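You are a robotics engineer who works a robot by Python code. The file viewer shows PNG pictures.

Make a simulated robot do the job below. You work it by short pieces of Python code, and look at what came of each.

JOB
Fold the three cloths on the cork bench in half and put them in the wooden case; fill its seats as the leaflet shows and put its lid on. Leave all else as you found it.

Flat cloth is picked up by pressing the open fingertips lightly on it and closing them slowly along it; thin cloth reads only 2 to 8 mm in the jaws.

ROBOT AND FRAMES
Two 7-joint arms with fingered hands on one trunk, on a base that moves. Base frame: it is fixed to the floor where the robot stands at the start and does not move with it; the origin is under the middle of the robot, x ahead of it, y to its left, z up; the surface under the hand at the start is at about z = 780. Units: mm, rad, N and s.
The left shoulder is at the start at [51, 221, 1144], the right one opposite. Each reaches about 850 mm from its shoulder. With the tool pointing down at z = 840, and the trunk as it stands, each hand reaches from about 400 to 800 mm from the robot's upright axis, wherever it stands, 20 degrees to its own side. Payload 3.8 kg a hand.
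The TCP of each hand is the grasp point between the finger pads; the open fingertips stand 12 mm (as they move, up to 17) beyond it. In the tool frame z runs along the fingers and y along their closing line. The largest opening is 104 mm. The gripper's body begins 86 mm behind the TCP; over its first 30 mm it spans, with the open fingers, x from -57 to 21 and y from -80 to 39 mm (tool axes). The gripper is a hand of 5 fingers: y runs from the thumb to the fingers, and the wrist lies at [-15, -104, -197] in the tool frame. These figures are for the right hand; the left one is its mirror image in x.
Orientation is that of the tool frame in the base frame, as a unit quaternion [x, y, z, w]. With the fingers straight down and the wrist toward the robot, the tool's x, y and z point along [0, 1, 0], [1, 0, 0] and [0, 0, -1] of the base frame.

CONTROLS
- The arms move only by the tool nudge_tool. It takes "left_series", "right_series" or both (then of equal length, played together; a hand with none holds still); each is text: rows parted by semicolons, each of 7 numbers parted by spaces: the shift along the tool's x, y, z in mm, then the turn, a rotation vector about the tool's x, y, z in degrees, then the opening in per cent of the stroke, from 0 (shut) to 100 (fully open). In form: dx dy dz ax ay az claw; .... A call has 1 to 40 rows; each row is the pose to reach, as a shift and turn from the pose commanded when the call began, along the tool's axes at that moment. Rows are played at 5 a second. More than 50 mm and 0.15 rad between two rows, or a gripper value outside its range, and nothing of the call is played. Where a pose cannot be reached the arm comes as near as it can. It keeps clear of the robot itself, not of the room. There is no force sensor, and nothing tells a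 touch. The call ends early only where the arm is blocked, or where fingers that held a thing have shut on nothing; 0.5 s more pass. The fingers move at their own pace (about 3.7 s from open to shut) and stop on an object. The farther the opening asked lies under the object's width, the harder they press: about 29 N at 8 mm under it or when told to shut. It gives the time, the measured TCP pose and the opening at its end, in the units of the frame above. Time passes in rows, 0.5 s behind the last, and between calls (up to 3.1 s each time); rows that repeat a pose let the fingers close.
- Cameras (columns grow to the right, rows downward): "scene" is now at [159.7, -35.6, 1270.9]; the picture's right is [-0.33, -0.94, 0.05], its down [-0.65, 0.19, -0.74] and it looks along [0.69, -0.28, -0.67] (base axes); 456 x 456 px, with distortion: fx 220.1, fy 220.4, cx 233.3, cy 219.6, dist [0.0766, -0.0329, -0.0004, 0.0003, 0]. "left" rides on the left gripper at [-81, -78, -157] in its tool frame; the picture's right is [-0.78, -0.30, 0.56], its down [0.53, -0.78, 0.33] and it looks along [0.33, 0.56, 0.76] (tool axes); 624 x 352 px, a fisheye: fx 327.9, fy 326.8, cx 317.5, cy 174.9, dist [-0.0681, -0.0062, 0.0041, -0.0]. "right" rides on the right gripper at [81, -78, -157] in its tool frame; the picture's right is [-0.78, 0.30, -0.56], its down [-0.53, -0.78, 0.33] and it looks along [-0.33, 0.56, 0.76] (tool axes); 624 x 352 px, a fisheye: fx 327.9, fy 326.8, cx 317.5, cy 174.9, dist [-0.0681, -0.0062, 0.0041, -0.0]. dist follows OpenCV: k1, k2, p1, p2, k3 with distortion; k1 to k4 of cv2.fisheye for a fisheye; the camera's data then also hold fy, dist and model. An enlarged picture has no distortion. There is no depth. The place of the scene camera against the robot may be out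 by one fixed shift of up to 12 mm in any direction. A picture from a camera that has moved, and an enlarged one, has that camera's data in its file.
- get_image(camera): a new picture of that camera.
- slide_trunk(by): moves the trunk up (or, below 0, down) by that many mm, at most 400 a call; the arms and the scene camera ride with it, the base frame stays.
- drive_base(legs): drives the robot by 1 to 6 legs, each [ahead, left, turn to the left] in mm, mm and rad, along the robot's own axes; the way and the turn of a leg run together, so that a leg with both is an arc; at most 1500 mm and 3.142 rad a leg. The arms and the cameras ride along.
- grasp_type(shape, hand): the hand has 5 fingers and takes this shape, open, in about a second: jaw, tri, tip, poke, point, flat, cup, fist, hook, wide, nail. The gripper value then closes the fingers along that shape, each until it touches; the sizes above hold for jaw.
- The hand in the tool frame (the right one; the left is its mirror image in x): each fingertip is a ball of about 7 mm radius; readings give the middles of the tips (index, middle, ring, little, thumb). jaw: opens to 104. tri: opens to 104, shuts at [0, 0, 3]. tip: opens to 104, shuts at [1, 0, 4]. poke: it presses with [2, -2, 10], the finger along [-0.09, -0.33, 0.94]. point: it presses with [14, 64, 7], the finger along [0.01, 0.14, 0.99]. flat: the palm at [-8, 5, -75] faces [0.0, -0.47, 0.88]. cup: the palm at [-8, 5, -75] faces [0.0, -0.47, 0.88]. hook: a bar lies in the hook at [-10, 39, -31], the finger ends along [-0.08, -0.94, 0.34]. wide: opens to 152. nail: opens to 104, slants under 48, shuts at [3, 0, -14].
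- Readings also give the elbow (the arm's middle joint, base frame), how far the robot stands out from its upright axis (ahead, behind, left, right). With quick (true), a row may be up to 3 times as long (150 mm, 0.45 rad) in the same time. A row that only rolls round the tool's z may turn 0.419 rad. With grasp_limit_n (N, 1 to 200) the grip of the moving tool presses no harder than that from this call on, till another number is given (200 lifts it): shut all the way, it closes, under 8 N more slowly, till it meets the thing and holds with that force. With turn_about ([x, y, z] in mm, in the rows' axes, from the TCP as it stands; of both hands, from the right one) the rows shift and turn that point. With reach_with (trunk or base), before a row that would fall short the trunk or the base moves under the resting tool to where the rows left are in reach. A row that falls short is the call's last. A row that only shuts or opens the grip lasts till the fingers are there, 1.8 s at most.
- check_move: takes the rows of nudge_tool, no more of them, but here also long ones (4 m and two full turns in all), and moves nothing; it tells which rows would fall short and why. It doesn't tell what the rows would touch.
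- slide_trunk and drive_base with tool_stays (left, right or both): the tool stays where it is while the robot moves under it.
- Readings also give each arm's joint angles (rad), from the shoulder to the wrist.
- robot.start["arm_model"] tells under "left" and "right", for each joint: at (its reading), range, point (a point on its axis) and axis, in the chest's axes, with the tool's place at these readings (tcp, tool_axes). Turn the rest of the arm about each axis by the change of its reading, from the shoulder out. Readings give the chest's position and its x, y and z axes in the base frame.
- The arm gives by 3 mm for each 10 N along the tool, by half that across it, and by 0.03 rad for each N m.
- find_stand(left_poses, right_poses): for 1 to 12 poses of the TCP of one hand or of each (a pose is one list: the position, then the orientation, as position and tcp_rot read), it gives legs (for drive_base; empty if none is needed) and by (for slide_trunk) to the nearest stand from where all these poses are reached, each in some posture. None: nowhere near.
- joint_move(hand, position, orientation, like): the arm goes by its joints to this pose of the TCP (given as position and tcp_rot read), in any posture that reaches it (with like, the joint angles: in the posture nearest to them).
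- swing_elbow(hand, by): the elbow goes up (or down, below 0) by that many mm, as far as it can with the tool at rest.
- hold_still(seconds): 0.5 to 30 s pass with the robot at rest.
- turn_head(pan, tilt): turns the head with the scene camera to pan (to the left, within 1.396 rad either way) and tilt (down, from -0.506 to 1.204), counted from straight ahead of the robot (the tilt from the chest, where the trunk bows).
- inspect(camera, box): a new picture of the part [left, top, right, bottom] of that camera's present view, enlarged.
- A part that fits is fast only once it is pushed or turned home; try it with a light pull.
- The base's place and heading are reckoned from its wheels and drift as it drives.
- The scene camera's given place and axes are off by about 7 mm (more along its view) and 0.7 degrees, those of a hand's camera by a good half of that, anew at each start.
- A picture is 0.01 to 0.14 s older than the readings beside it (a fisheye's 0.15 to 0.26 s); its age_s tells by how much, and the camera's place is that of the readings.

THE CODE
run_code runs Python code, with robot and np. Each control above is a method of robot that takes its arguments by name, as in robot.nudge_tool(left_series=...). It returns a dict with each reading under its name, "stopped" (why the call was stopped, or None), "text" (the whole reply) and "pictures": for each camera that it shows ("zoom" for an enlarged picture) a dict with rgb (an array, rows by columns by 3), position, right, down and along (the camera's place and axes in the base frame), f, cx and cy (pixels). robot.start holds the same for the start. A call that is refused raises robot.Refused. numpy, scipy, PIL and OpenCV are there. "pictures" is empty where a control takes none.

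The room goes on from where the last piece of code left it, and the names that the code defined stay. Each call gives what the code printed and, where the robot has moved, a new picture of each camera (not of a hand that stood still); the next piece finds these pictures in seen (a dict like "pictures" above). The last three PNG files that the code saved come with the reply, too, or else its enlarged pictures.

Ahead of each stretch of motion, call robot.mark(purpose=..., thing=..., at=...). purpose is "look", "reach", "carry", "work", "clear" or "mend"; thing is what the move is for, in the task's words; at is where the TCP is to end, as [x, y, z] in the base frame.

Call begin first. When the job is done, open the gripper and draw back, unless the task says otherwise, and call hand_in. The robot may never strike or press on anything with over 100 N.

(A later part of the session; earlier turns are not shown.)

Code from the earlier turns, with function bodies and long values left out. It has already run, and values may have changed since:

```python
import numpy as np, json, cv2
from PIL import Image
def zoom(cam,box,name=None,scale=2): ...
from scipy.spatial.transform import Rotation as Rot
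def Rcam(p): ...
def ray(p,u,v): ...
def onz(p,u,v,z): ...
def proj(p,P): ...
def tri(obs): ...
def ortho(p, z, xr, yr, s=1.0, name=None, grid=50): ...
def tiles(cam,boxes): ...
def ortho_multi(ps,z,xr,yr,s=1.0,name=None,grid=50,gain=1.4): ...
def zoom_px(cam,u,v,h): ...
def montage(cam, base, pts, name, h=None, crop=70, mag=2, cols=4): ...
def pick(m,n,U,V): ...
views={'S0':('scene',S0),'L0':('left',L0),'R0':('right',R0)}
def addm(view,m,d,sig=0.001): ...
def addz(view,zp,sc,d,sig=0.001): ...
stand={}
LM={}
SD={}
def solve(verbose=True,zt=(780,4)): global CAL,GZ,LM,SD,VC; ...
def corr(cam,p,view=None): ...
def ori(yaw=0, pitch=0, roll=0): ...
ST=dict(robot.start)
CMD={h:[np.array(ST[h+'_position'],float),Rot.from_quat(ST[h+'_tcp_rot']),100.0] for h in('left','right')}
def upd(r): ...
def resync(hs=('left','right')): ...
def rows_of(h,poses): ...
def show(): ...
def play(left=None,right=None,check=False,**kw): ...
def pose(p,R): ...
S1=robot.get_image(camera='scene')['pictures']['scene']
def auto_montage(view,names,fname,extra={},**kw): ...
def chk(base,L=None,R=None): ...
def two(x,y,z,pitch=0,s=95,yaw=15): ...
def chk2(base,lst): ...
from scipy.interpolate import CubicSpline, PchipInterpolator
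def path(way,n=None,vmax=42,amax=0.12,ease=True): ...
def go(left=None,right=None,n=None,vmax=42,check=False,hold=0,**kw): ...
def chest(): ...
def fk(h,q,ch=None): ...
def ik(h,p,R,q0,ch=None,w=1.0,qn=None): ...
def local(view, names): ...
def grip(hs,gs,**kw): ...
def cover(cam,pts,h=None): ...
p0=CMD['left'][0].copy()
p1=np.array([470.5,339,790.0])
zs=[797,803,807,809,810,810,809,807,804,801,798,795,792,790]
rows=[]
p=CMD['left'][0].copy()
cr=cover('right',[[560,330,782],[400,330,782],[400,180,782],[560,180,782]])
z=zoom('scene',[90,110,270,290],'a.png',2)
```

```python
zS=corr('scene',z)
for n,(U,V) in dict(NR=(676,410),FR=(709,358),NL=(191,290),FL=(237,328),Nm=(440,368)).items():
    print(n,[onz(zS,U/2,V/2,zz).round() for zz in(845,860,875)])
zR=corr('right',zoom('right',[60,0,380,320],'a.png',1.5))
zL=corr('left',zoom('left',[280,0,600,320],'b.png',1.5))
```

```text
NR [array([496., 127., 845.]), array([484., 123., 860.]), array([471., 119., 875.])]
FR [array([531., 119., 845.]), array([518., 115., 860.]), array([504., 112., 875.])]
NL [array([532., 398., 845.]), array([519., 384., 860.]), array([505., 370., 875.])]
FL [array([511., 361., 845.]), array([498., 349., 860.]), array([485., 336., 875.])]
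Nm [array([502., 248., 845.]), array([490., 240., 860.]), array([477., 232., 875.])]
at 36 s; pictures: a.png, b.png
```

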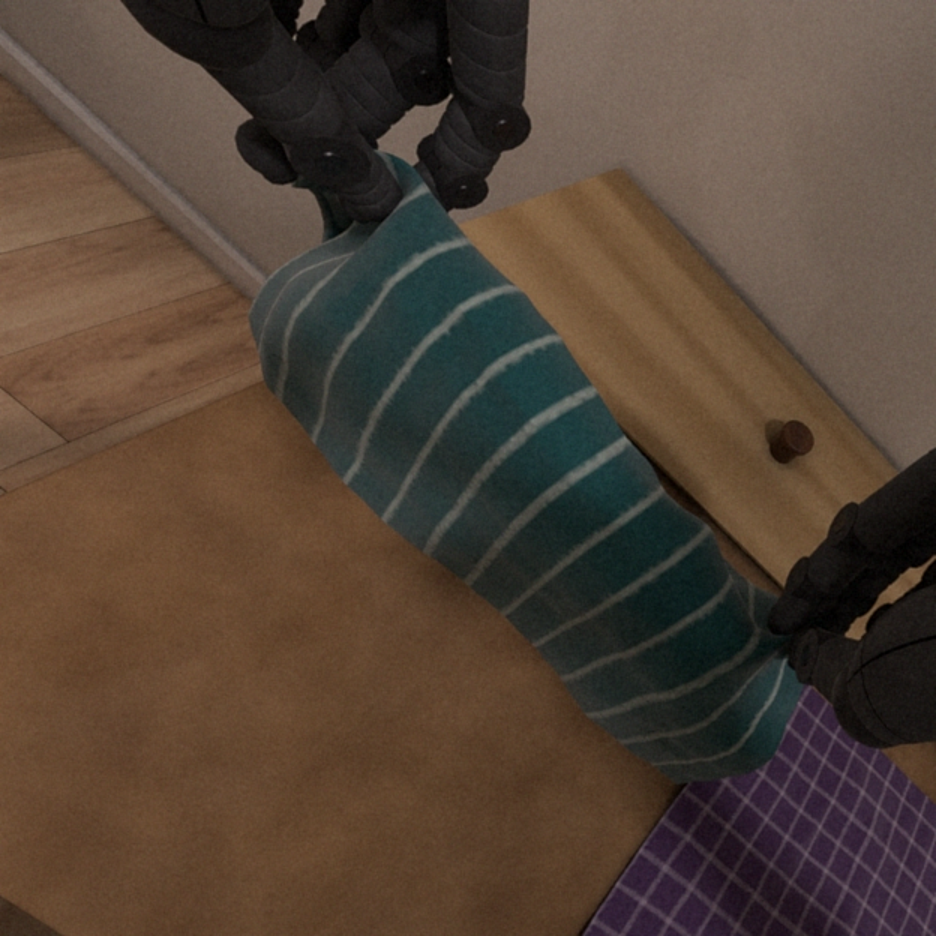

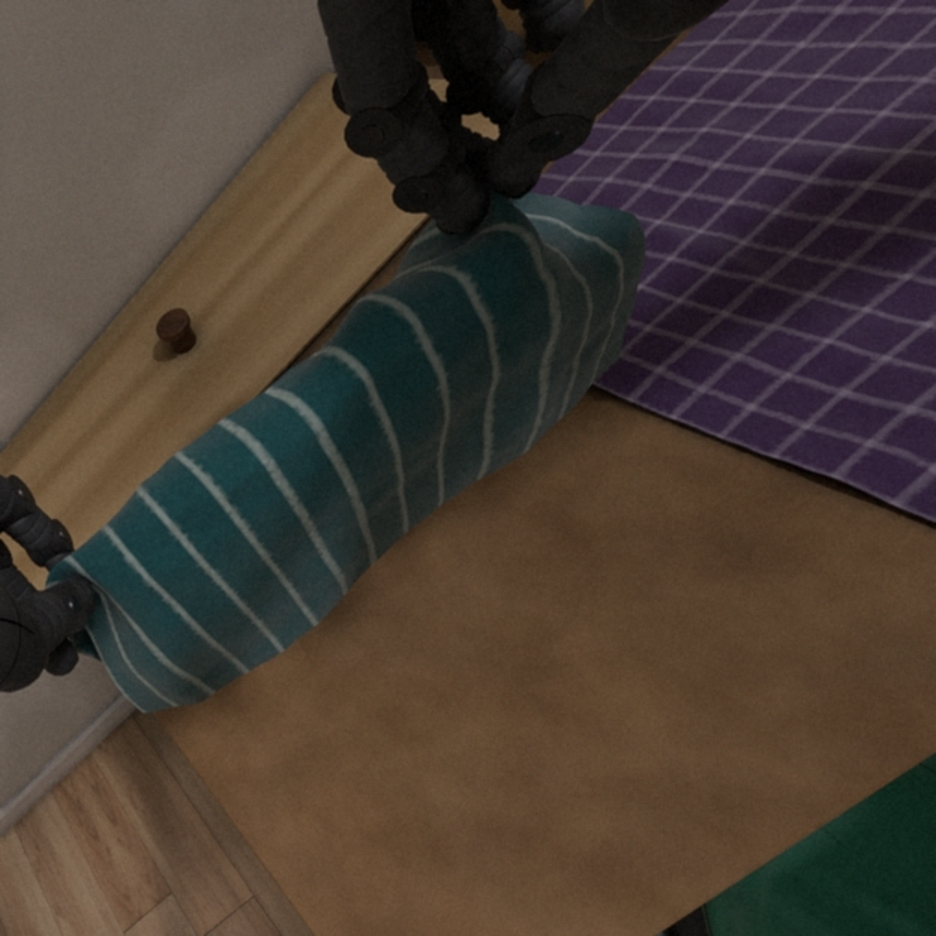

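```python
robot.mark(purpose='carry',thing='teal cloth',at=[594,142,960])
def drive(leg):
    b0=np.array(ST['robot x, y, heading']); r=robot.drive_base(legs=[leg]); upd(r)
    b1=np.array(ST['robot x, y, heading']); resync(); show(); return r
r=drive([74,-200,0])
r=robot.turn_head(pan=-0.2,tilt=0.75); upd(r); print(r['text'])
```

```text
left [596.2, 142.6, 959.1] err [0. 0. 0.] rot err [0. 0. 0.] gap 0.0 elbow [194.9, 306.0, 1134.0]
right [595.6, -47.9, 958.9] err [0. 0. 0.] rot err [0. 0. 0.] gap 2.0 elbow [413.0, -401.9, 1087.0]
t 38.2 base [77.2, -201.0, -0.001] chest [86.7, -198.0, 1150.9] stopped None
clock: 39.6
left_position: [597.0, 139.5, 959.7]
left_tcp_rot: [0.793, 0.609, -0.001, 0.002]
left_finger_gap: 0.0
left_shape: jaw
left_fingertips: [[-5.1, 20.3, 3.0], [10.2, -9.0, -1.2], [27.9, 4.7, 0.2], [43.3, 5.9, -11.9], [-5.4, 7.6, -0.7]]
left_joint angles: [1.381, 1.431, -1.18, 1.915, 1.4, -1.012, 0.251]
left_elbow: [195.2, 305.1, 1134.0]
right_position: [596.2, -51.4, 959.1]
right_tcp_rot: [0.609, 0.793, 0.0, -0.001]
right_finger_gap: 2.0
right_shape: jaw
right_fingertips: [[4.9, 5.1, 3.0], [-10.6, 9.6, 3.3], [-27.5, 3.5, 0.3], [-43.0, 5.1, -11.9], [-5.5, -1.3, -0.4]]
right_joint angles: [1.484, 0.03, -1.297, 1.482, 0.737, -1.508, 1.075]
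right_elbow: [413.0, -403.0, 1087.0]
trunk travel left (down, up): [-224.0, 233.0]
robot x, y, heading: [76.3, -201.9, -0.004]
stands out: [570.0, 380.0, 570.0, 350.0]
chest position: [87.3, -201.1, 1150.8]
chest axes: [[0.9898, -0.0014, -0.1425], [0.0014, 1.0, -0.0001], [0.1425, -0.0001, 0.9898]]
head pan, tilt: [-0.201, 0.752]
at 40 s; pictures: scene, right, left
```

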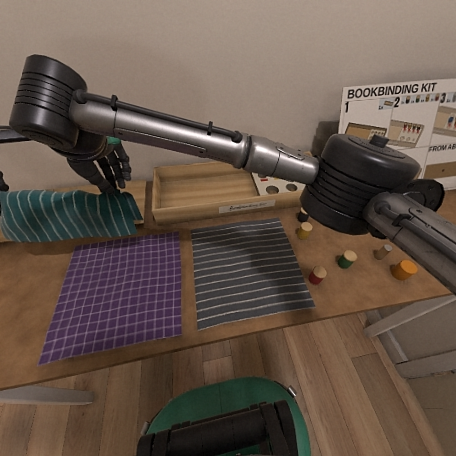

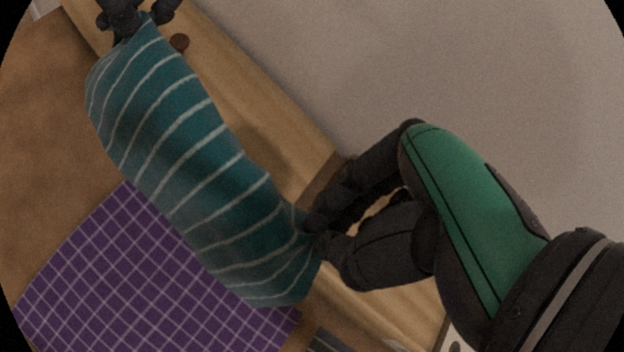

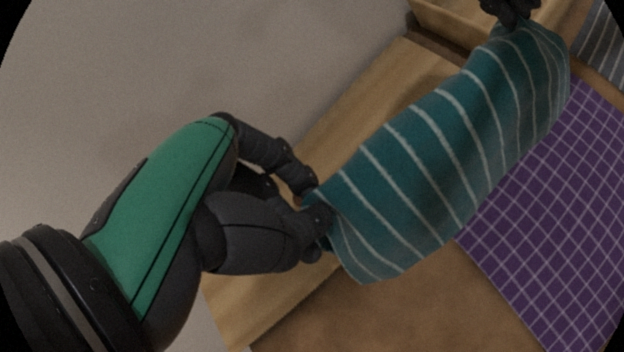

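```python
resync()
views['S3']=('scene',seen['scene']); stand['S3']=1
m3=auto_montage('S3',['pFL','pFR','pNL','pNR','gFL','gFR','gNL','gNR','cNL','cNLb','cFL','labBR','labTR','hP','hW','sY'],'a.png')
z3=zoom('scene',[285,200,425,300],'b.png',2)
```

```text
at 40 s; pictures: a.png, b.png
```

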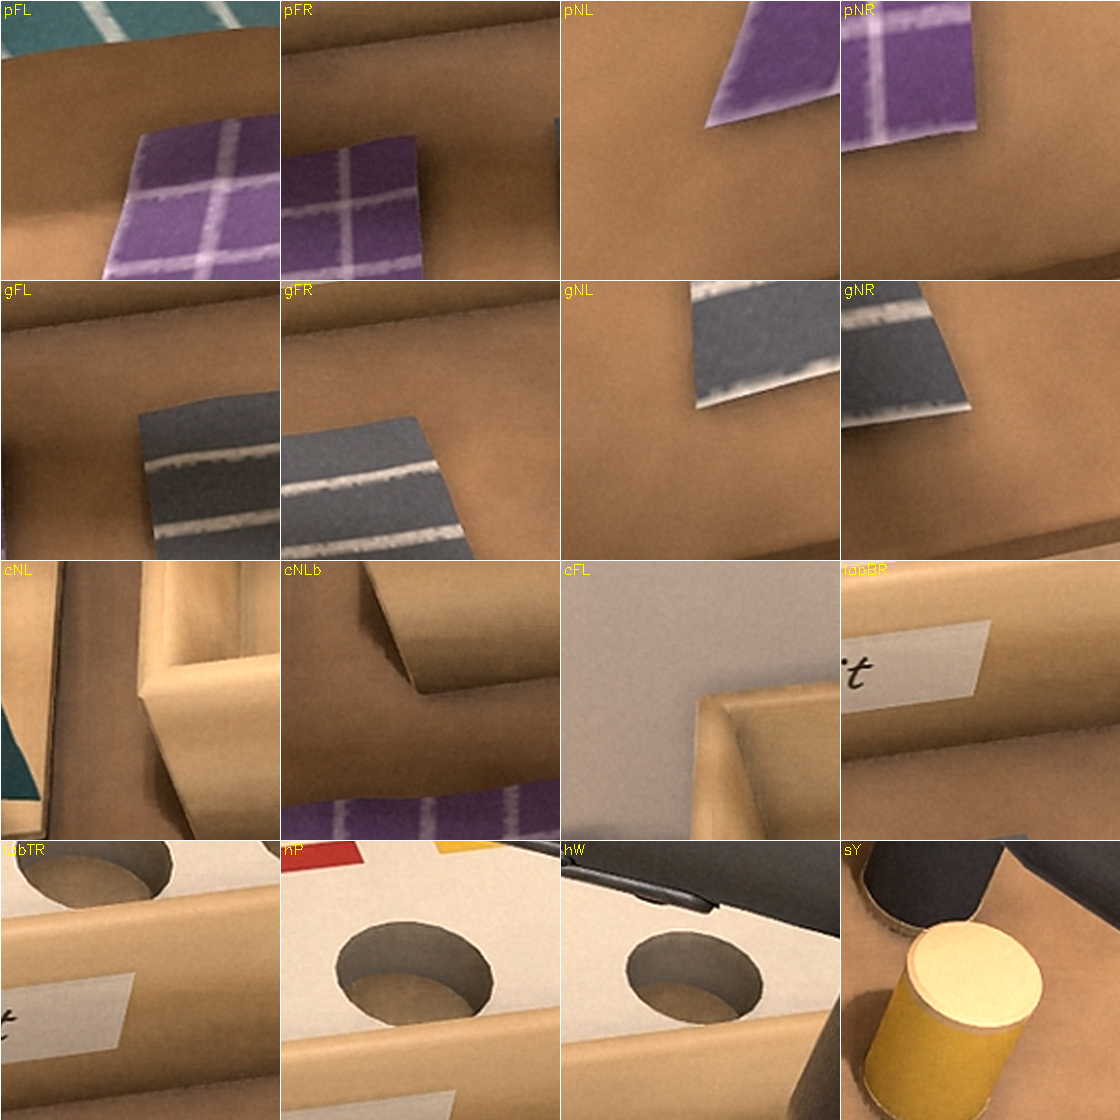

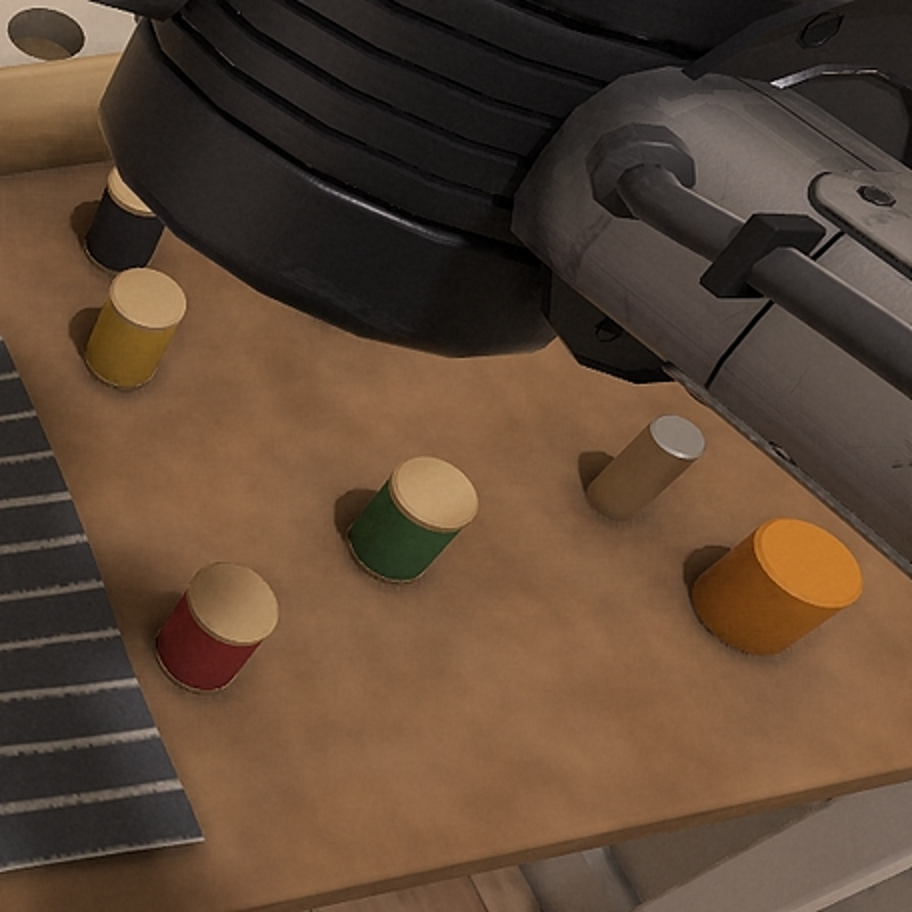

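```python
addm('S3',m3,dict(pFL=(139,135),pFR=(415,136),pNL=(705,128),pNR=(976,129),gFL=(138,413),gFR=(415,416),gNL=(697,408),gNR=(971,409),cNL=(140,696),cNLb=(419,693),cFL=(698,697),labBR=(974,696),labTR=(135,972),hP=(415,974),hW=(694,978),sY=(976,973)))
addz('S3',z3,2,dict(sR=(234,601),sG=(435,492)))
solve()
CUR=1
def W(P,s=None):
    """map -> told frame at the present stand"""
    s=CUR if s is None else s
    P=np.array(LM[P] if isinstance(P,str) else P,float)
    if not s: return P
    q=SD[s]; return Rot.from_rotvec([0,0,q[2]/1000]).inv().apply(P-[q[0],q[1],0])
for n in('cNL','cFL','cNR','cFR','iFL','iFLb','lidFR'): print(n,W(n))
```

```text
cost 62.8 n 123 rms mm 0.36
worst [('L0', 'labTR', np.float64(1.3)), ('S0', 'cNR', np.float64(1.0)), ('R0', 'cFR', np.float64(0.9)), ('R2', 'knob', np.float64(0.8)), ('S1', 'cNL', np.float64(0.8)), ('L0', 'gFR', np.float64(0.7))]
{'scene': array([  1.6, -12.1,   1.7,   2.9, -11.9,  -1.1]), 'left': array([ 2.7,  3.1,  0.9, -6.9, -0.4,  5.5]), 'right': array([-2.4,  0.4, -3.7,  0.6,  0.8, 14.9])}
{'L0': array([ 0.4,  0.3, -0. ,  1.2,  0.6,  0.6]), 'L2': array([-0.9, -0.1, -0.6,  0.4,  1.1, -0.7]), 'R0': array([-1. , -0.2,  0.4, -0.4, -1.8, -1.3]), 'R2': array([ 0.2,  0.8, -0.2,  2.2,  0.9, -1.5]), 'S0': array([ 0.4,  0.2, -0.2,  0.4, -0.2,  0.4]), 'S1': array([-0.1, -0.4,  0.2, -0.4, -0. , -0.2]), 'S3': array([-0. , -0. ,  0.1, -0. , -0. ,  0. ])}
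{'cloth': np.float64(782.0), 'rim': np.float64(839.4), 'ins': np.float64(803.9), 'lid': np.float64(788.9), 'tab': np.float64(779.9), 'sp': np.float64(823.7)} {1: array([-1.8, -0.1, -0.7])}
{'cFL': [813.7, -101.5, 839.4], 'cFR': [816.5, -601.5, 839.4], 'cNL': [636.7, -101.9, 839.3], 'cNLb': [636.8, -102.0, 779.9], 'cNR': [639.3, -601.5, 839.3], 'cNRb': [639.6, -603.8, 779.9], 'gFL': [606.2, -187.5, 781.5], 'gFR': [606.3, -437.8, 781.3], 'gNL': [355.7, -185.1, 781.8], 'gNR': [354.3, -435.3, 782.1], 'hG': [765.7, -519.0, 803.9], 'hK': [766.1, -563.2, 803.9], 'hN': [696.1, -557.2, 803.9], 'hP': [695.4, -443.4, 803.9], 'hR': [766.0, -431.3, 803.9], 'hW': [695.8, -504.4, 803.9], 'hY': [766.3, -475.2, 803.9], 'iFL': [806.3, -401.3, 803.9], 'iFLb': [805.5, -400.5, 786.9], 'iFR': [805.7, -593.0, 804.0], 'knob': [734.2, 184.1, 815.2], 'labBR': [635.3, -431.4, 799.7], 'labTR': [636.2, -431.4, 824.2], 'leafBL': [618.5, -604.7, 782.6], 'lidFL': [819.4, 433.6, 788.9], 'lidFR': [824.2, -65.5, 788.9], 'lidNL': [641.3, 431.2, 788.9], 'lidNR': [645.9, -67.1, 788.9], 'pFL': [606.4, 92.9, 781.7], 'pFR': [606.1, -157.4, 782.6], 'pNL': [355.3, 95.2, 781.9], 'pNR': [354.2, -154.9, 782.8], 'sG': [437.9, -542.5, 823.7], 'sK': [586.1, -499.2, 823.7], 'sR': [412.9, -457.8, 823.7], 'sY': [533.3, -479.2, 823.7], 'tFL': [605.6, 373.3, 781.9], 'tFR': [604.8, 122.9, 782.5], 'tNL': [354.4, 374.6, 782.1], 'tNR': [354.6, 126.6, 782.1]}
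cNL [ 638.6 -101.4  839.3]
cFL [ 815.6 -100.8  839.4]
cNR [ 641.5 -601.   839.3]
cFR [ 818.7 -600.9  839.4]
iFL [ 808.4 -400.7  803.9]
iFLb [ 807.6 -399.9  786.9]
lidFR [826.1 -64.9 788.9]
at 40 s; pictures: none, as the robot has not moved
```

```python
print('wall',onz(corr('scene',S1,'S1'),60,212,0), onz(corr('scene',S1,'S1'),115,219,0))
def seq(*parts):
    """join several spline parts (each: (way, vmax)) into one list of rows"""
    keep={h:list(CMD[h]) for h in CMD}; out={}
    for way,vmax in parts:
        o=path(way,vmax=vmax)
        for h in o: out.setdefault(h,[]).extend(o[h]); CMD[h]=list(o[h][-1])
    CMD.update(keep); return out
def vpath(way,vs,n=None):
    """one smooth spline through all key poses, with its own top speed (mm a row) on each leg"""
    hs=list(way); K={h:[tuple(CMD[h])]+list(way[h]) for h in hs}; m=len(K[hs[0]])
    seg=[max(0.6,max(max(np.linalg.norm(np.array(K[h][i+1][0],float)-K[h][i][0])/vs[i],(K[h][i+1][1]*K[h][i][1].inv()).magnitude()/0.11) for h in hs)) for i in range(m-1)]
    s=np.concatenate([[0],np.cumsum(seg)]); F={}
    for h in hs:
        F[h]=PchipInterpolator(s,np.array([[*k[0],*(k[1]*K[h][0][1].inv()).as_rotvec(),k[2]] for k in K[h]],float))
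    N=n or int(np.ceil(s[-1]+2))
    while True:
        i=np.arange(N)+.5; v=np.minimum(1,np.minimum(i,N-i)/2.5+0.1); t=np.concatenate([[0],np.cumsum(v)])/v.sum()
        out={};ok=True
        for h in hs:
            Y=F[h](t*s[-1]); Rr=[Rot.from_rotvec(y[3:6])*K[h][0][1] for y in Y]
            if np.linalg.norm(np.diff(Y[:,:3],axis=0),axis=1).max()>49 or max((Rr[i+1]*Rr[i].inv()).magnitude() for i in range(N))>0.145: ok=False
            out[h]=[(Y[i,:3],Rr[i],float(Y[i,6])) for i in range(1,N+1)]
        if ok: return out
        N+=1
def lay_way(yl,yr,dl,dr,zend=805,xend=765,pre=[]):
    key=pre+[(592,None,940,0),(650,0,915,0),(692,0,884,3),(724,0,850,6),(749,0,zend+16,9),(xend,0,zend,10)]
    L=[];R=[]
    for x,dy,z,pt in key:
        dy=dy or 0
        L.append(([x-dl,yl+dy,z],ori(-15,pt),0)); R.append(([x-dr,yr+dy,z],ori(15,pt),0))
    return dict(left=L,right=R)
w=lay_way(-166,-362,12,2)
o=vpath(w,[38,22,17,14,12,9]); print(len(o['left']))
for a,b in zip(o['left'],o['right']): print(a[0].round(),b[0].round())
r=play(**o,check=True)
```

```text
wall [ 801.8 1441.9    0. ] [ 816.6 1036.     0. ]
31
[596. 124. 960.] [596. -67. 959.]
[592.  89. 959.] [ 595. -103.  959.]
[589.  42. 959.] [ 593. -151.  958.]
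[586.  -2. 958.] [ 592. -195.  957.]
[584. -41. 956.] [ 591. -235.  956.]
[582. -76. 954.] [ 591. -270.  954.]
[ 581. -105.  952.] [ 590. -300.  952.]
[ 581. -130.  950.] [ 590. -325.  949.]
[ 580. -148.  947.] [ 590. -344.  947.]
[ 580. -160.  944.] [ 590. -356.  944.]
[ 580. -166.  941.] [ 590. -362.  941.]
[ 585. -166.  937.] [ 595. -362.  937.]
[ 602. -166.  930.] [ 612. -362.  930.]
[ 623. -166.  922.] [ 633. -362.  922.]
[ 640. -166.  914.] [ 650. -362.  914.]
[ 652. -166.  906.] [ 662. -362.  906.]
[ 663. -166.  898.] [ 673. -362.  898.]
[ 674. -166.  890.] [ 684. -362.  890.]
[ 683. -166.  881.] [ 693. -362.  881.]
[ 691. -166.  873.] [ 701. -362.  873.]
[ 699. -166.  865.] [ 709. -362.  865.]
[ 706. -166.  857.] [ 716. -362.  857.]
[ 713. -166.  849.] [ 723. -362.  849.]
[ 720. -166.  841.] [ 730. -362.  841.]
[ 726. -166.  834.] [ 736. -362.  834.]
[ 732. -166.  826.] [ 742. -362.  826.]
[ 738. -166.  820.] [ 748. -362.  820.]
[ 743. -166.  815.] [ 753. -362.  815.]
[ 748. -166.  809.] [ 758. -362.  809.]
[ 752. -166.  806.] [ 762. -362.  806.]
[ 753. -166.  805.] [ 763. -362.  805.]
every row is in reach
left fingertips at the last pose, as now bent (base frame): [[770.0, -175.0, 806.0], [746.0, -153.0, 805.0], [763.0, -139.0, 806.0], [767.0, -125.0, 818.0], [758.0, -172.0, 807.0]]
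right fingertips at the last pose, as now bent (base frame): [[767.0, -354.0, 803.0], [775.0, -369.0, 803.0], [773.0, -386.0, 806.0], [777.0, -401.0, 818.0], [763.0, -366.0, 805.0]]
at 40 s; pictures: scene
```

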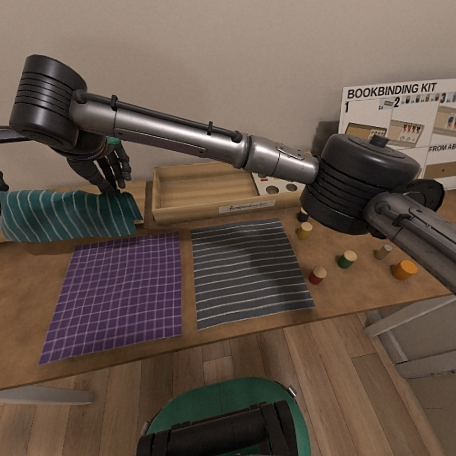

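```python
robot.mark(purpose='carry',thing='teal cloth',at=[763,-362,805])
play(**o)
print(ST['left_fingertips'],ST['right_fingertips'])
zR=corr('right',zoom('right',[60,0,400,340],'a.png',1.5))
zL=corr('left',zoom('left',[240,0,580,340],'b.png',1.5))
zS=corr('scene',zoom('scene',[140,120,290,240],'c.png',2))
```

```text
left [751.8, -169.4, 806.0] err [-1.2 -3.4  1. ] rot err [ 0.1 -0.1 -0.3] gap 0.0 elbow [385.9, 104.1, 1035.0]
right [762.7, -361.1, 806.0] err [-0.3  0.9  1. ] rot err [ 0.2 -0.2  0.4] gap 1.8 elbow [348.0, -570.9, 1021.8]
t 46.3 base [76.3, -201.9, -0.004] chest [87.7, -201.4, 1150.3] stopped None
[[-5.1, 20.3, 3.0], [10.2, -9.0, -1.2], [27.9, 4.7, 0.2], [43.3, 5.9, -11.9], [-4.9, 8.8, -2.8]] [[4.9, 5.1, 3.0], [-11.2, 9.8, 4.3], [-27.5, 3.5, 0.3], [-43.0, 5.1, -11.9], [-5.5, -1.3, -0.4]]
at 46 s; pictures: scene, right, left, a.png, b.png, c.png
```

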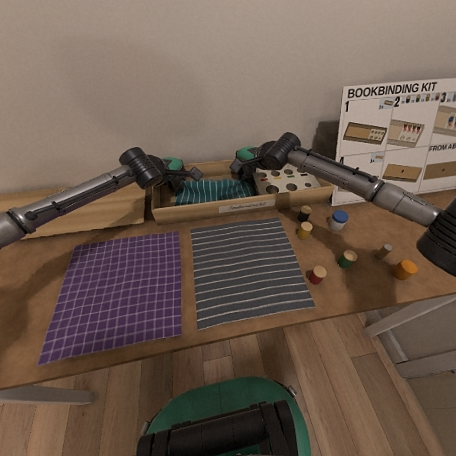

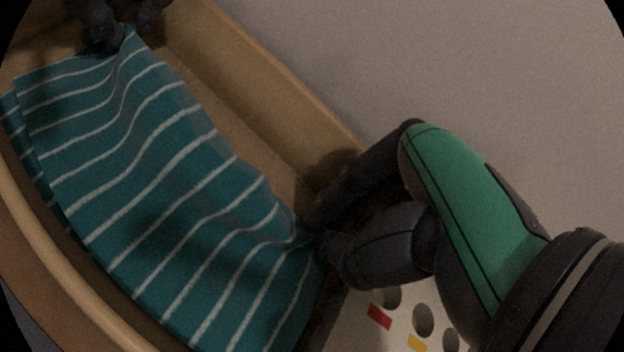

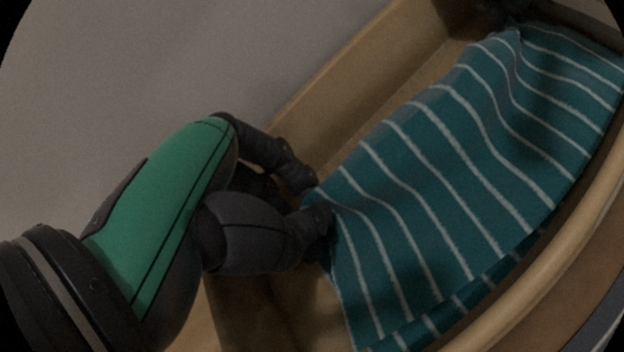

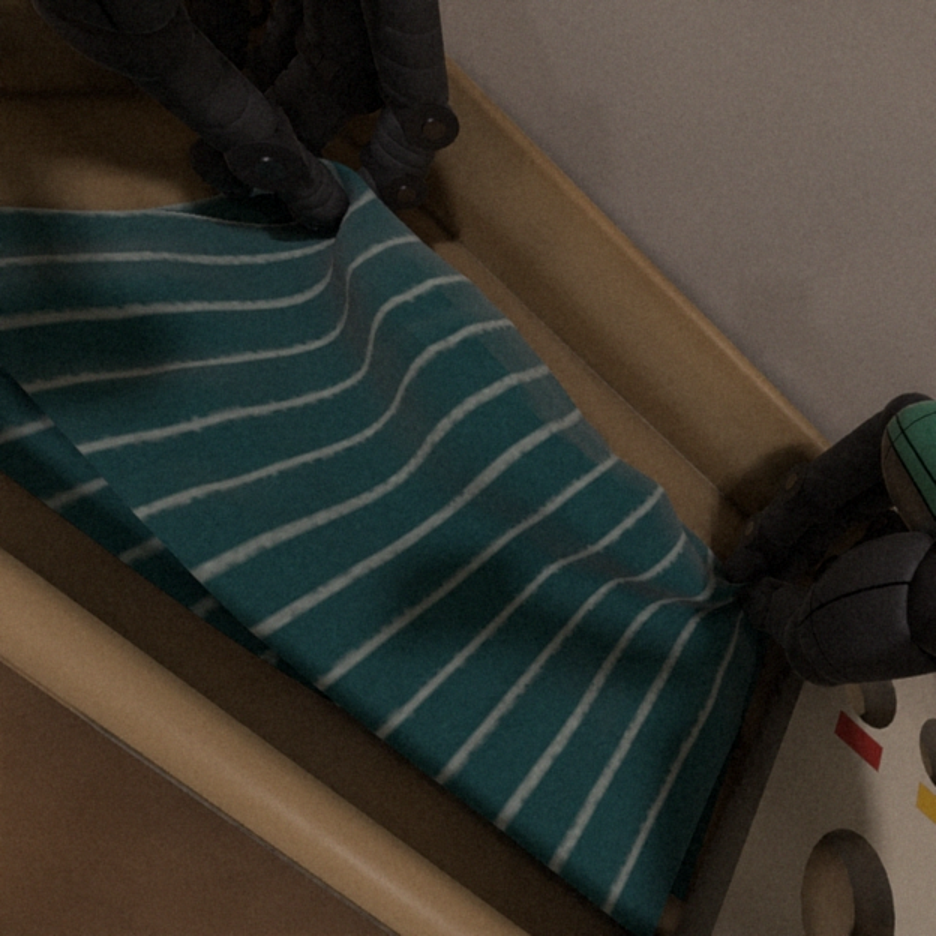

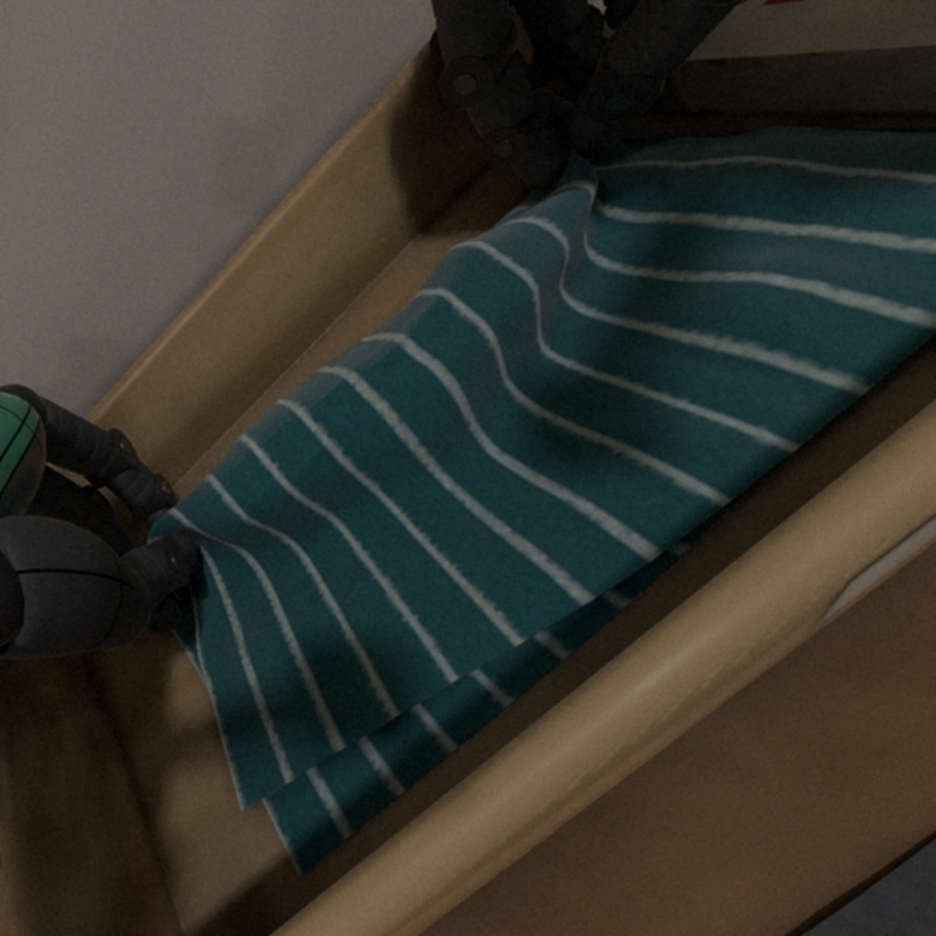

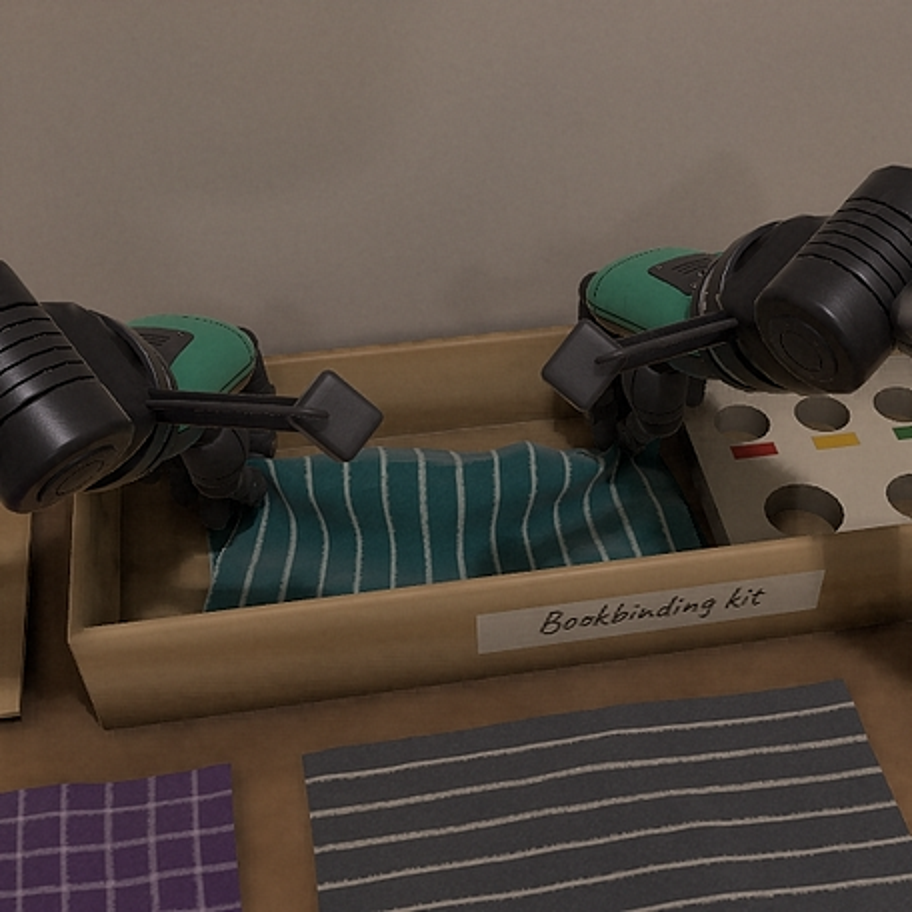

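```python
robot.mark(purpose='clear',thing='teal cloth',at=[745,-362,900])
pl,pr=CMD['left'][0].copy(),CMD['right'][0].copy()
def release_rows(p,R,dy=0):
    return [(p+[0,dy,0],R,12),(p+[0,dy,1],R,24),(p+[0,dy,4],R,26),(p+[0,dy,12],R,26),(p+[-1,dy,26],R,28),(p+[-3,dy,45],R,32),(p+[-7,dy,66],R,38),(p+[-14,dy,84],R,44),(p+[-22,dy,94],R,50)]
play(left=release_rows(pl,CMD['left'][1],-2),right=release_rows(pr,CMD['right'][1]))
cl=cover('left',[[700,-180,795],[700,-330,795]]); cr=cover('right',[[700,-180,795],[700,-330,795]])
a=ortho_multi(cl,791,(620,830),(-430,-90),2.8,None); b=ortho_multi(cr,791,(620,830),(-430,-90),2.8,None)
Image.fromarray(np.vstack([a,b])).save('a.png')
zS=corr('scene',zoom('scene',[140,120,290,240],'c.png',2))
```

```text
left [730.2, -167.9, 899.4] err [-0.8  0.1  0.4] rot err [ 0.2 -0.1 -0.1] gap 49.9 elbow [388.0, 131.9, 1070.9]
right [741.4, -360.8, 899.1] err [0.4 1.2 0.1] rot err [ 0.2 -0.1  0.2] gap 49.9 elbow [342.9, -598.9, 1055.1]
t 49.3 base [76.3, -201.9, -0.004] chest [87.6, -201.4, 1151.2] stopped None
at 49 s; pictures: scene, right, left, a.png, c.png
```

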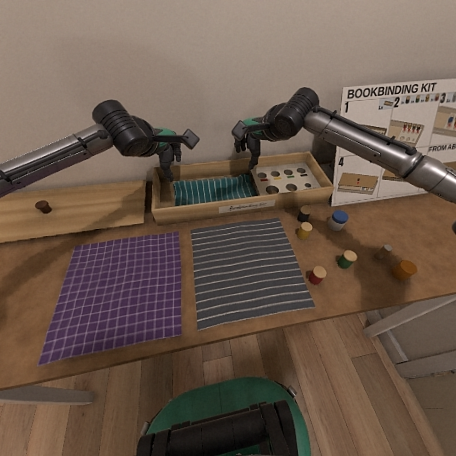

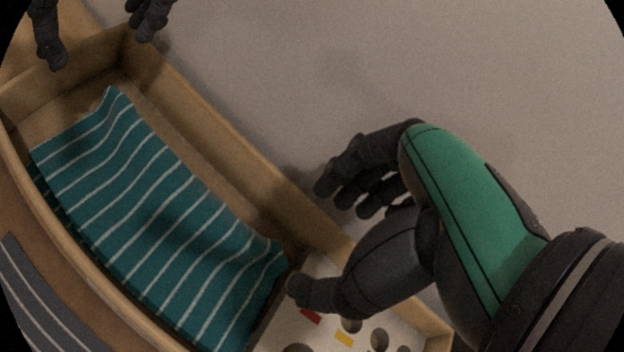

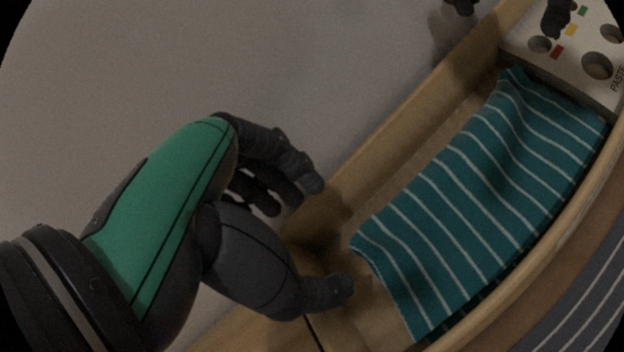

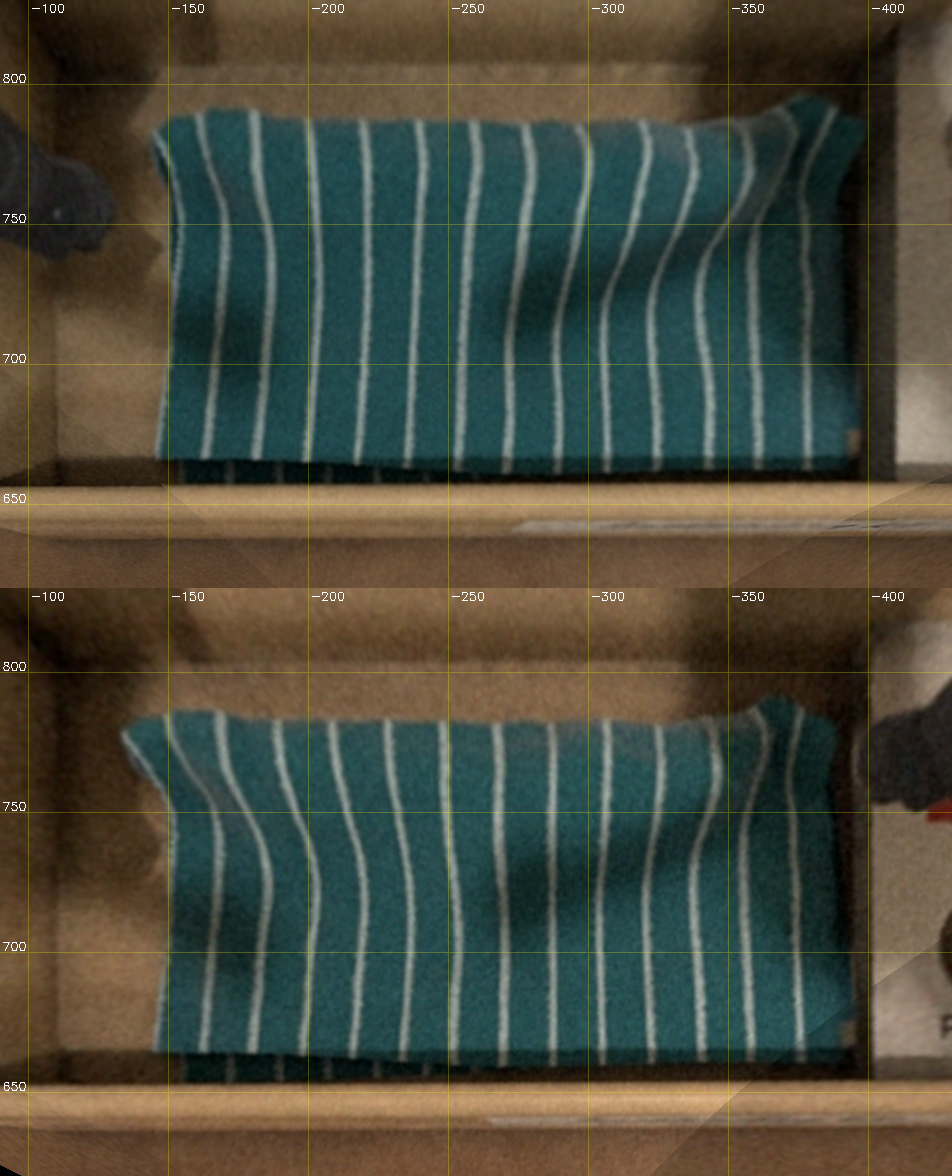

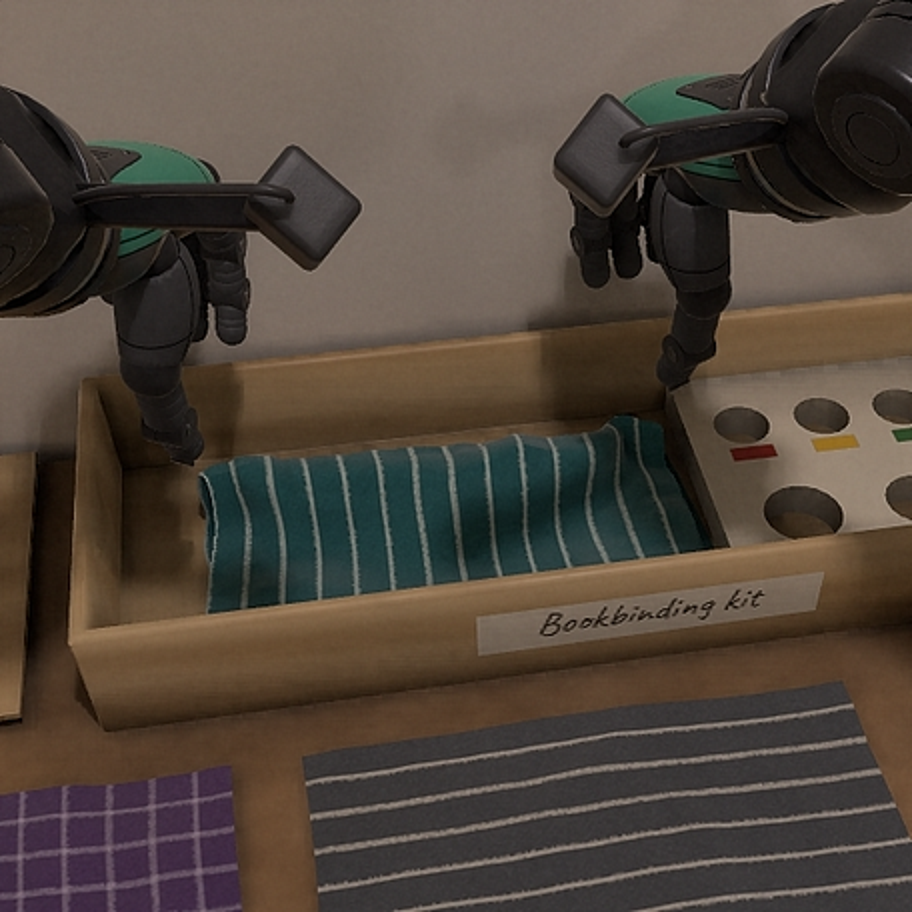

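```python
pc=np.mean([W(k) for k in('pFL','pFR','pNL','pNR')],0); print(pc)
def reach_way(c,zl,zr,yaw=10,s=94,via=None):
    L=[];R=[]
    for dx,z,pt in((45,858,3),(2,815,0.4),(2,800,0.4)):
        f=0.12 if dx>10 else 0
        L.append(([c[0]+dx,(c[1]+s)*(1-f)+f*CMD['left'][0][1],z],ori(-yaw,pt),56)); R.append(([c[0]+dx,(c[1]-s)*(1-f)+f*CMD['right'][0][1],z],ori(yaw,pt),56))
    L.append(([c[0]+2,c[1]+s,zl],ori(-yaw,0.4),56)); R.append(([c[0]+2,c[1]-s,zr],ori(yaw,0.4),56))
    return dict(left=L,right=R)
o=vpath(reach_way(pc,790.5,789),[42,30,12,6])
for a,b in zip(o['left'],o['right']): print(a[0].round(),b[0].round())
r=play(**o,check=True)
print(chk2(ST['robot x, y, heading'][:2],[(530,-30,860,0,94,10),(484,-30,790,0,94,10),(500,-30,890,0,94,10),(535,-60,950,0,94,10),(590,-265,940,0,94,10)]))
```

```text
[482.3 -30.7 782.2]
[ 721. -156.  899.] [ 730. -350.  899.]
[ 698. -131.  898.] [ 706. -324.  898.]
[667. -96. 895.] [ 673. -288.  895.]
[638. -65. 891.] [ 642. -257.  891.]
[610. -37. 886.] [ 613. -228.  886.]
[584. -12. 879.] [ 586. -202.  879.]
[560.   9. 871.] [ 561. -180.  871.]
[537.  28. 862.] [ 538. -161.  862.]
[515.  44. 851.] [ 515. -144.  851.]
[492.  59. 830.] [ 492. -129.  830.]
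[484.  63. 812.] [ 484. -125.  812.]
[484.  63. 801.] [ 484. -125.  801.]
[484.  63. 794.] [ 484. -125.  793.]
[484.  63. 791.] [ 484. -125.  790.]
[484.  63. 790.] [ 484. -125.  789.]
every row is in reach
left fingertips at the last pose, as now bent (base frame): [[515.0, 53.0, 787.0], [518.0, 69.0, 787.0], [521.0, 86.0, 791.0], [526.0, 101.0, 803.0], [450.0, 70.0, 788.0]]
right fingertips at the last pose, as now bent (base frame): [[515.0, -112.0, 785.0], [518.0, -129.0, 785.0], [521.0, -145.0, 789.0], [526.0, -160.0, 801.0], [451.0, -129.0, 786.0]]
every row is in reach
at 49 s; pictures: scene
```

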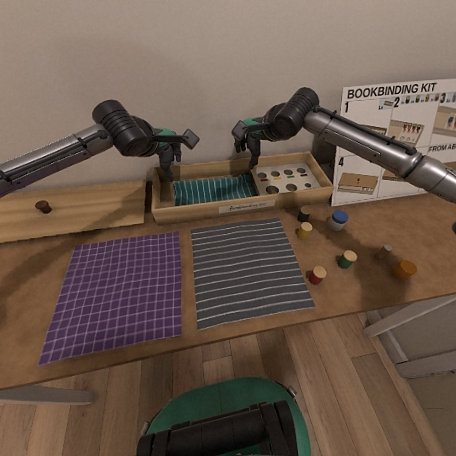

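```python
robot.mark(purpose='reach',thing='purple cloth',at=[484,-125,789])
play(**o)
print(ST['left_fingertips'],ST['right_fingertips'])
cl=cover('left',[[560,40,782],[400,40,782],[400,-100,782],[560,-100,782]]); cr=cover('right',[[560,40,782],[400,40,782],[400,-100,782],[560,-100,782]])
a=ortho_multi(cl,782,(330,630),(-180,120),2,None); b=ortho_multi(cr,782,(330,630),(-180,120),2,None)
Image.fromarray(np.hstack([a,b])).save('a.png')
```

```text
left [483.1, 64.6, 792.5] err [-1.2  1.3  2. ] rot err [ 0.1 -0.2  0. ] gap 57.2 elbow [165.9, 308.9, 1120.0]
right [483.6, -123.5, 791.2] err [-0.7  1.2  2.2] rot err [-0.1  0.1 -0. ] gap 57.5 elbow [353.9, -484.2, 971.0]
t 52.8 base [76.3, -201.9, -0.004] chest [86.7, -201.5, 1151.1] stopped None
[[-5.6, 35.5, 3.1], [11.3, 36.2, 3.6], [27.5, 35.2, -0.4], [42.7, 38.4, -12.6], [-0.2, -36.5, 3.3]] [[5.5, 35.2, 4.1], [-11.4, 35.8, 4.2], [-28.1, 36.6, 0.1], [-41.8, 37.9, -12.3], [-0.2, -37.0, 3.4]]
at 53 s; pictures: scene, right, left, a.png
```

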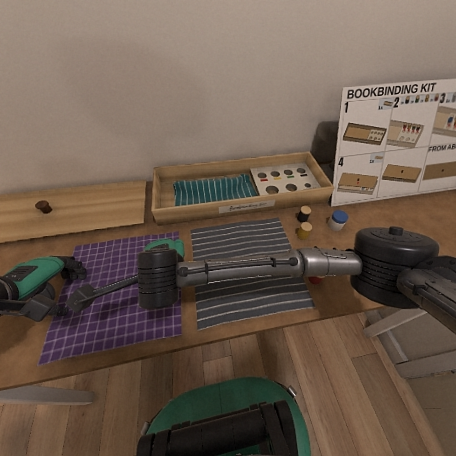

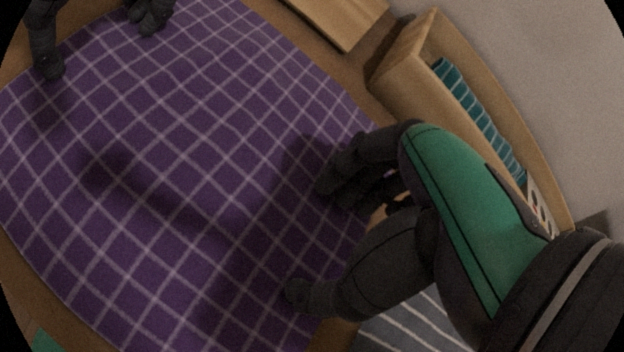

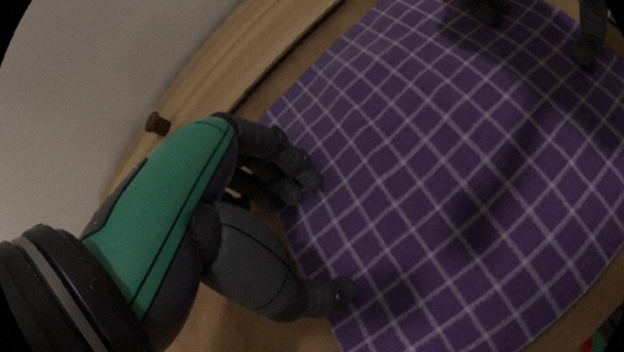

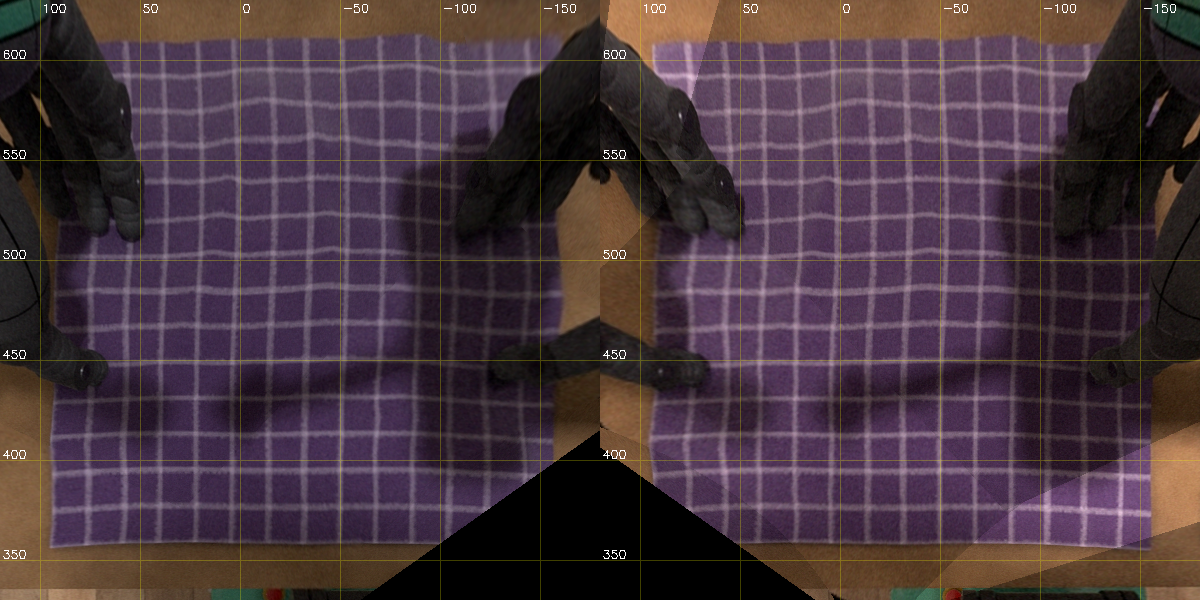

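```python
robot.mark(purpose='work',thing='purple cloth',at=[484,-125,789])
pl,pr=CMD['left'][0]+[0,0,-0.5],CMD['right'][0]+[0,0,-0.3]
play(left=[(pl,CMD['left'][1],0)]*3,right=[(pr,CMD['right'][1],0)]*3)
print(ST['left_fingertips'],ST['right_fingertips'])
def both_ortho(c,z,name,half=150,s=2):
    pts=[[c[0]+a,c[1]+b,z] for a in(80,-80) for b in(70,-70)]
    a=ortho_multi(cover('left',pts),z,(c[0]-half,c[0]+half),(c[1]-half,c[1]+half),s,None); b=ortho_multi(cover('right',pts),z,(c[0]-half,c[0]+half),(c[1]-half,c[1]+half),s,None)
    Image.fromarray(np.hstack([a,b])).save(name)
both_ortho((480,-30),782,'a.png')
```

```text
left [483.1, 63.3, 792.7] err [-1.2 -0.   2.7] rot err [ 0.1 -0.2 -0.1] gap 0.0 elbow [166.0, 309.1, 1119.1]
right [483.4, -122.9, 791.0] err [-0.9  1.8  2.3] rot err [0.1 0.1 0.1] gap 0.0 elbow [353.9, -483.9, 970.0]
t 56.5 base [76.3, -201.9, -0.004] chest [86.5, -201.6, 1151.1] stopped None
[[-6.2, 2.2, 4.8], [10.4, -1.4, 2.9], [28.4, 0.4, -0.1], [42.8, 1.9, -12.4], [-1.2, -10.8, 2.8]] [[5.2, -2.2, 3.4], [-10.0, -4.6, 1.7], [-27.8, -0.3, 0.9], [-41.8, 1.2, -13.0], [1.8, -14.1, 1.3]]
at 57 s; pictures: scene, right, left, a.png
```

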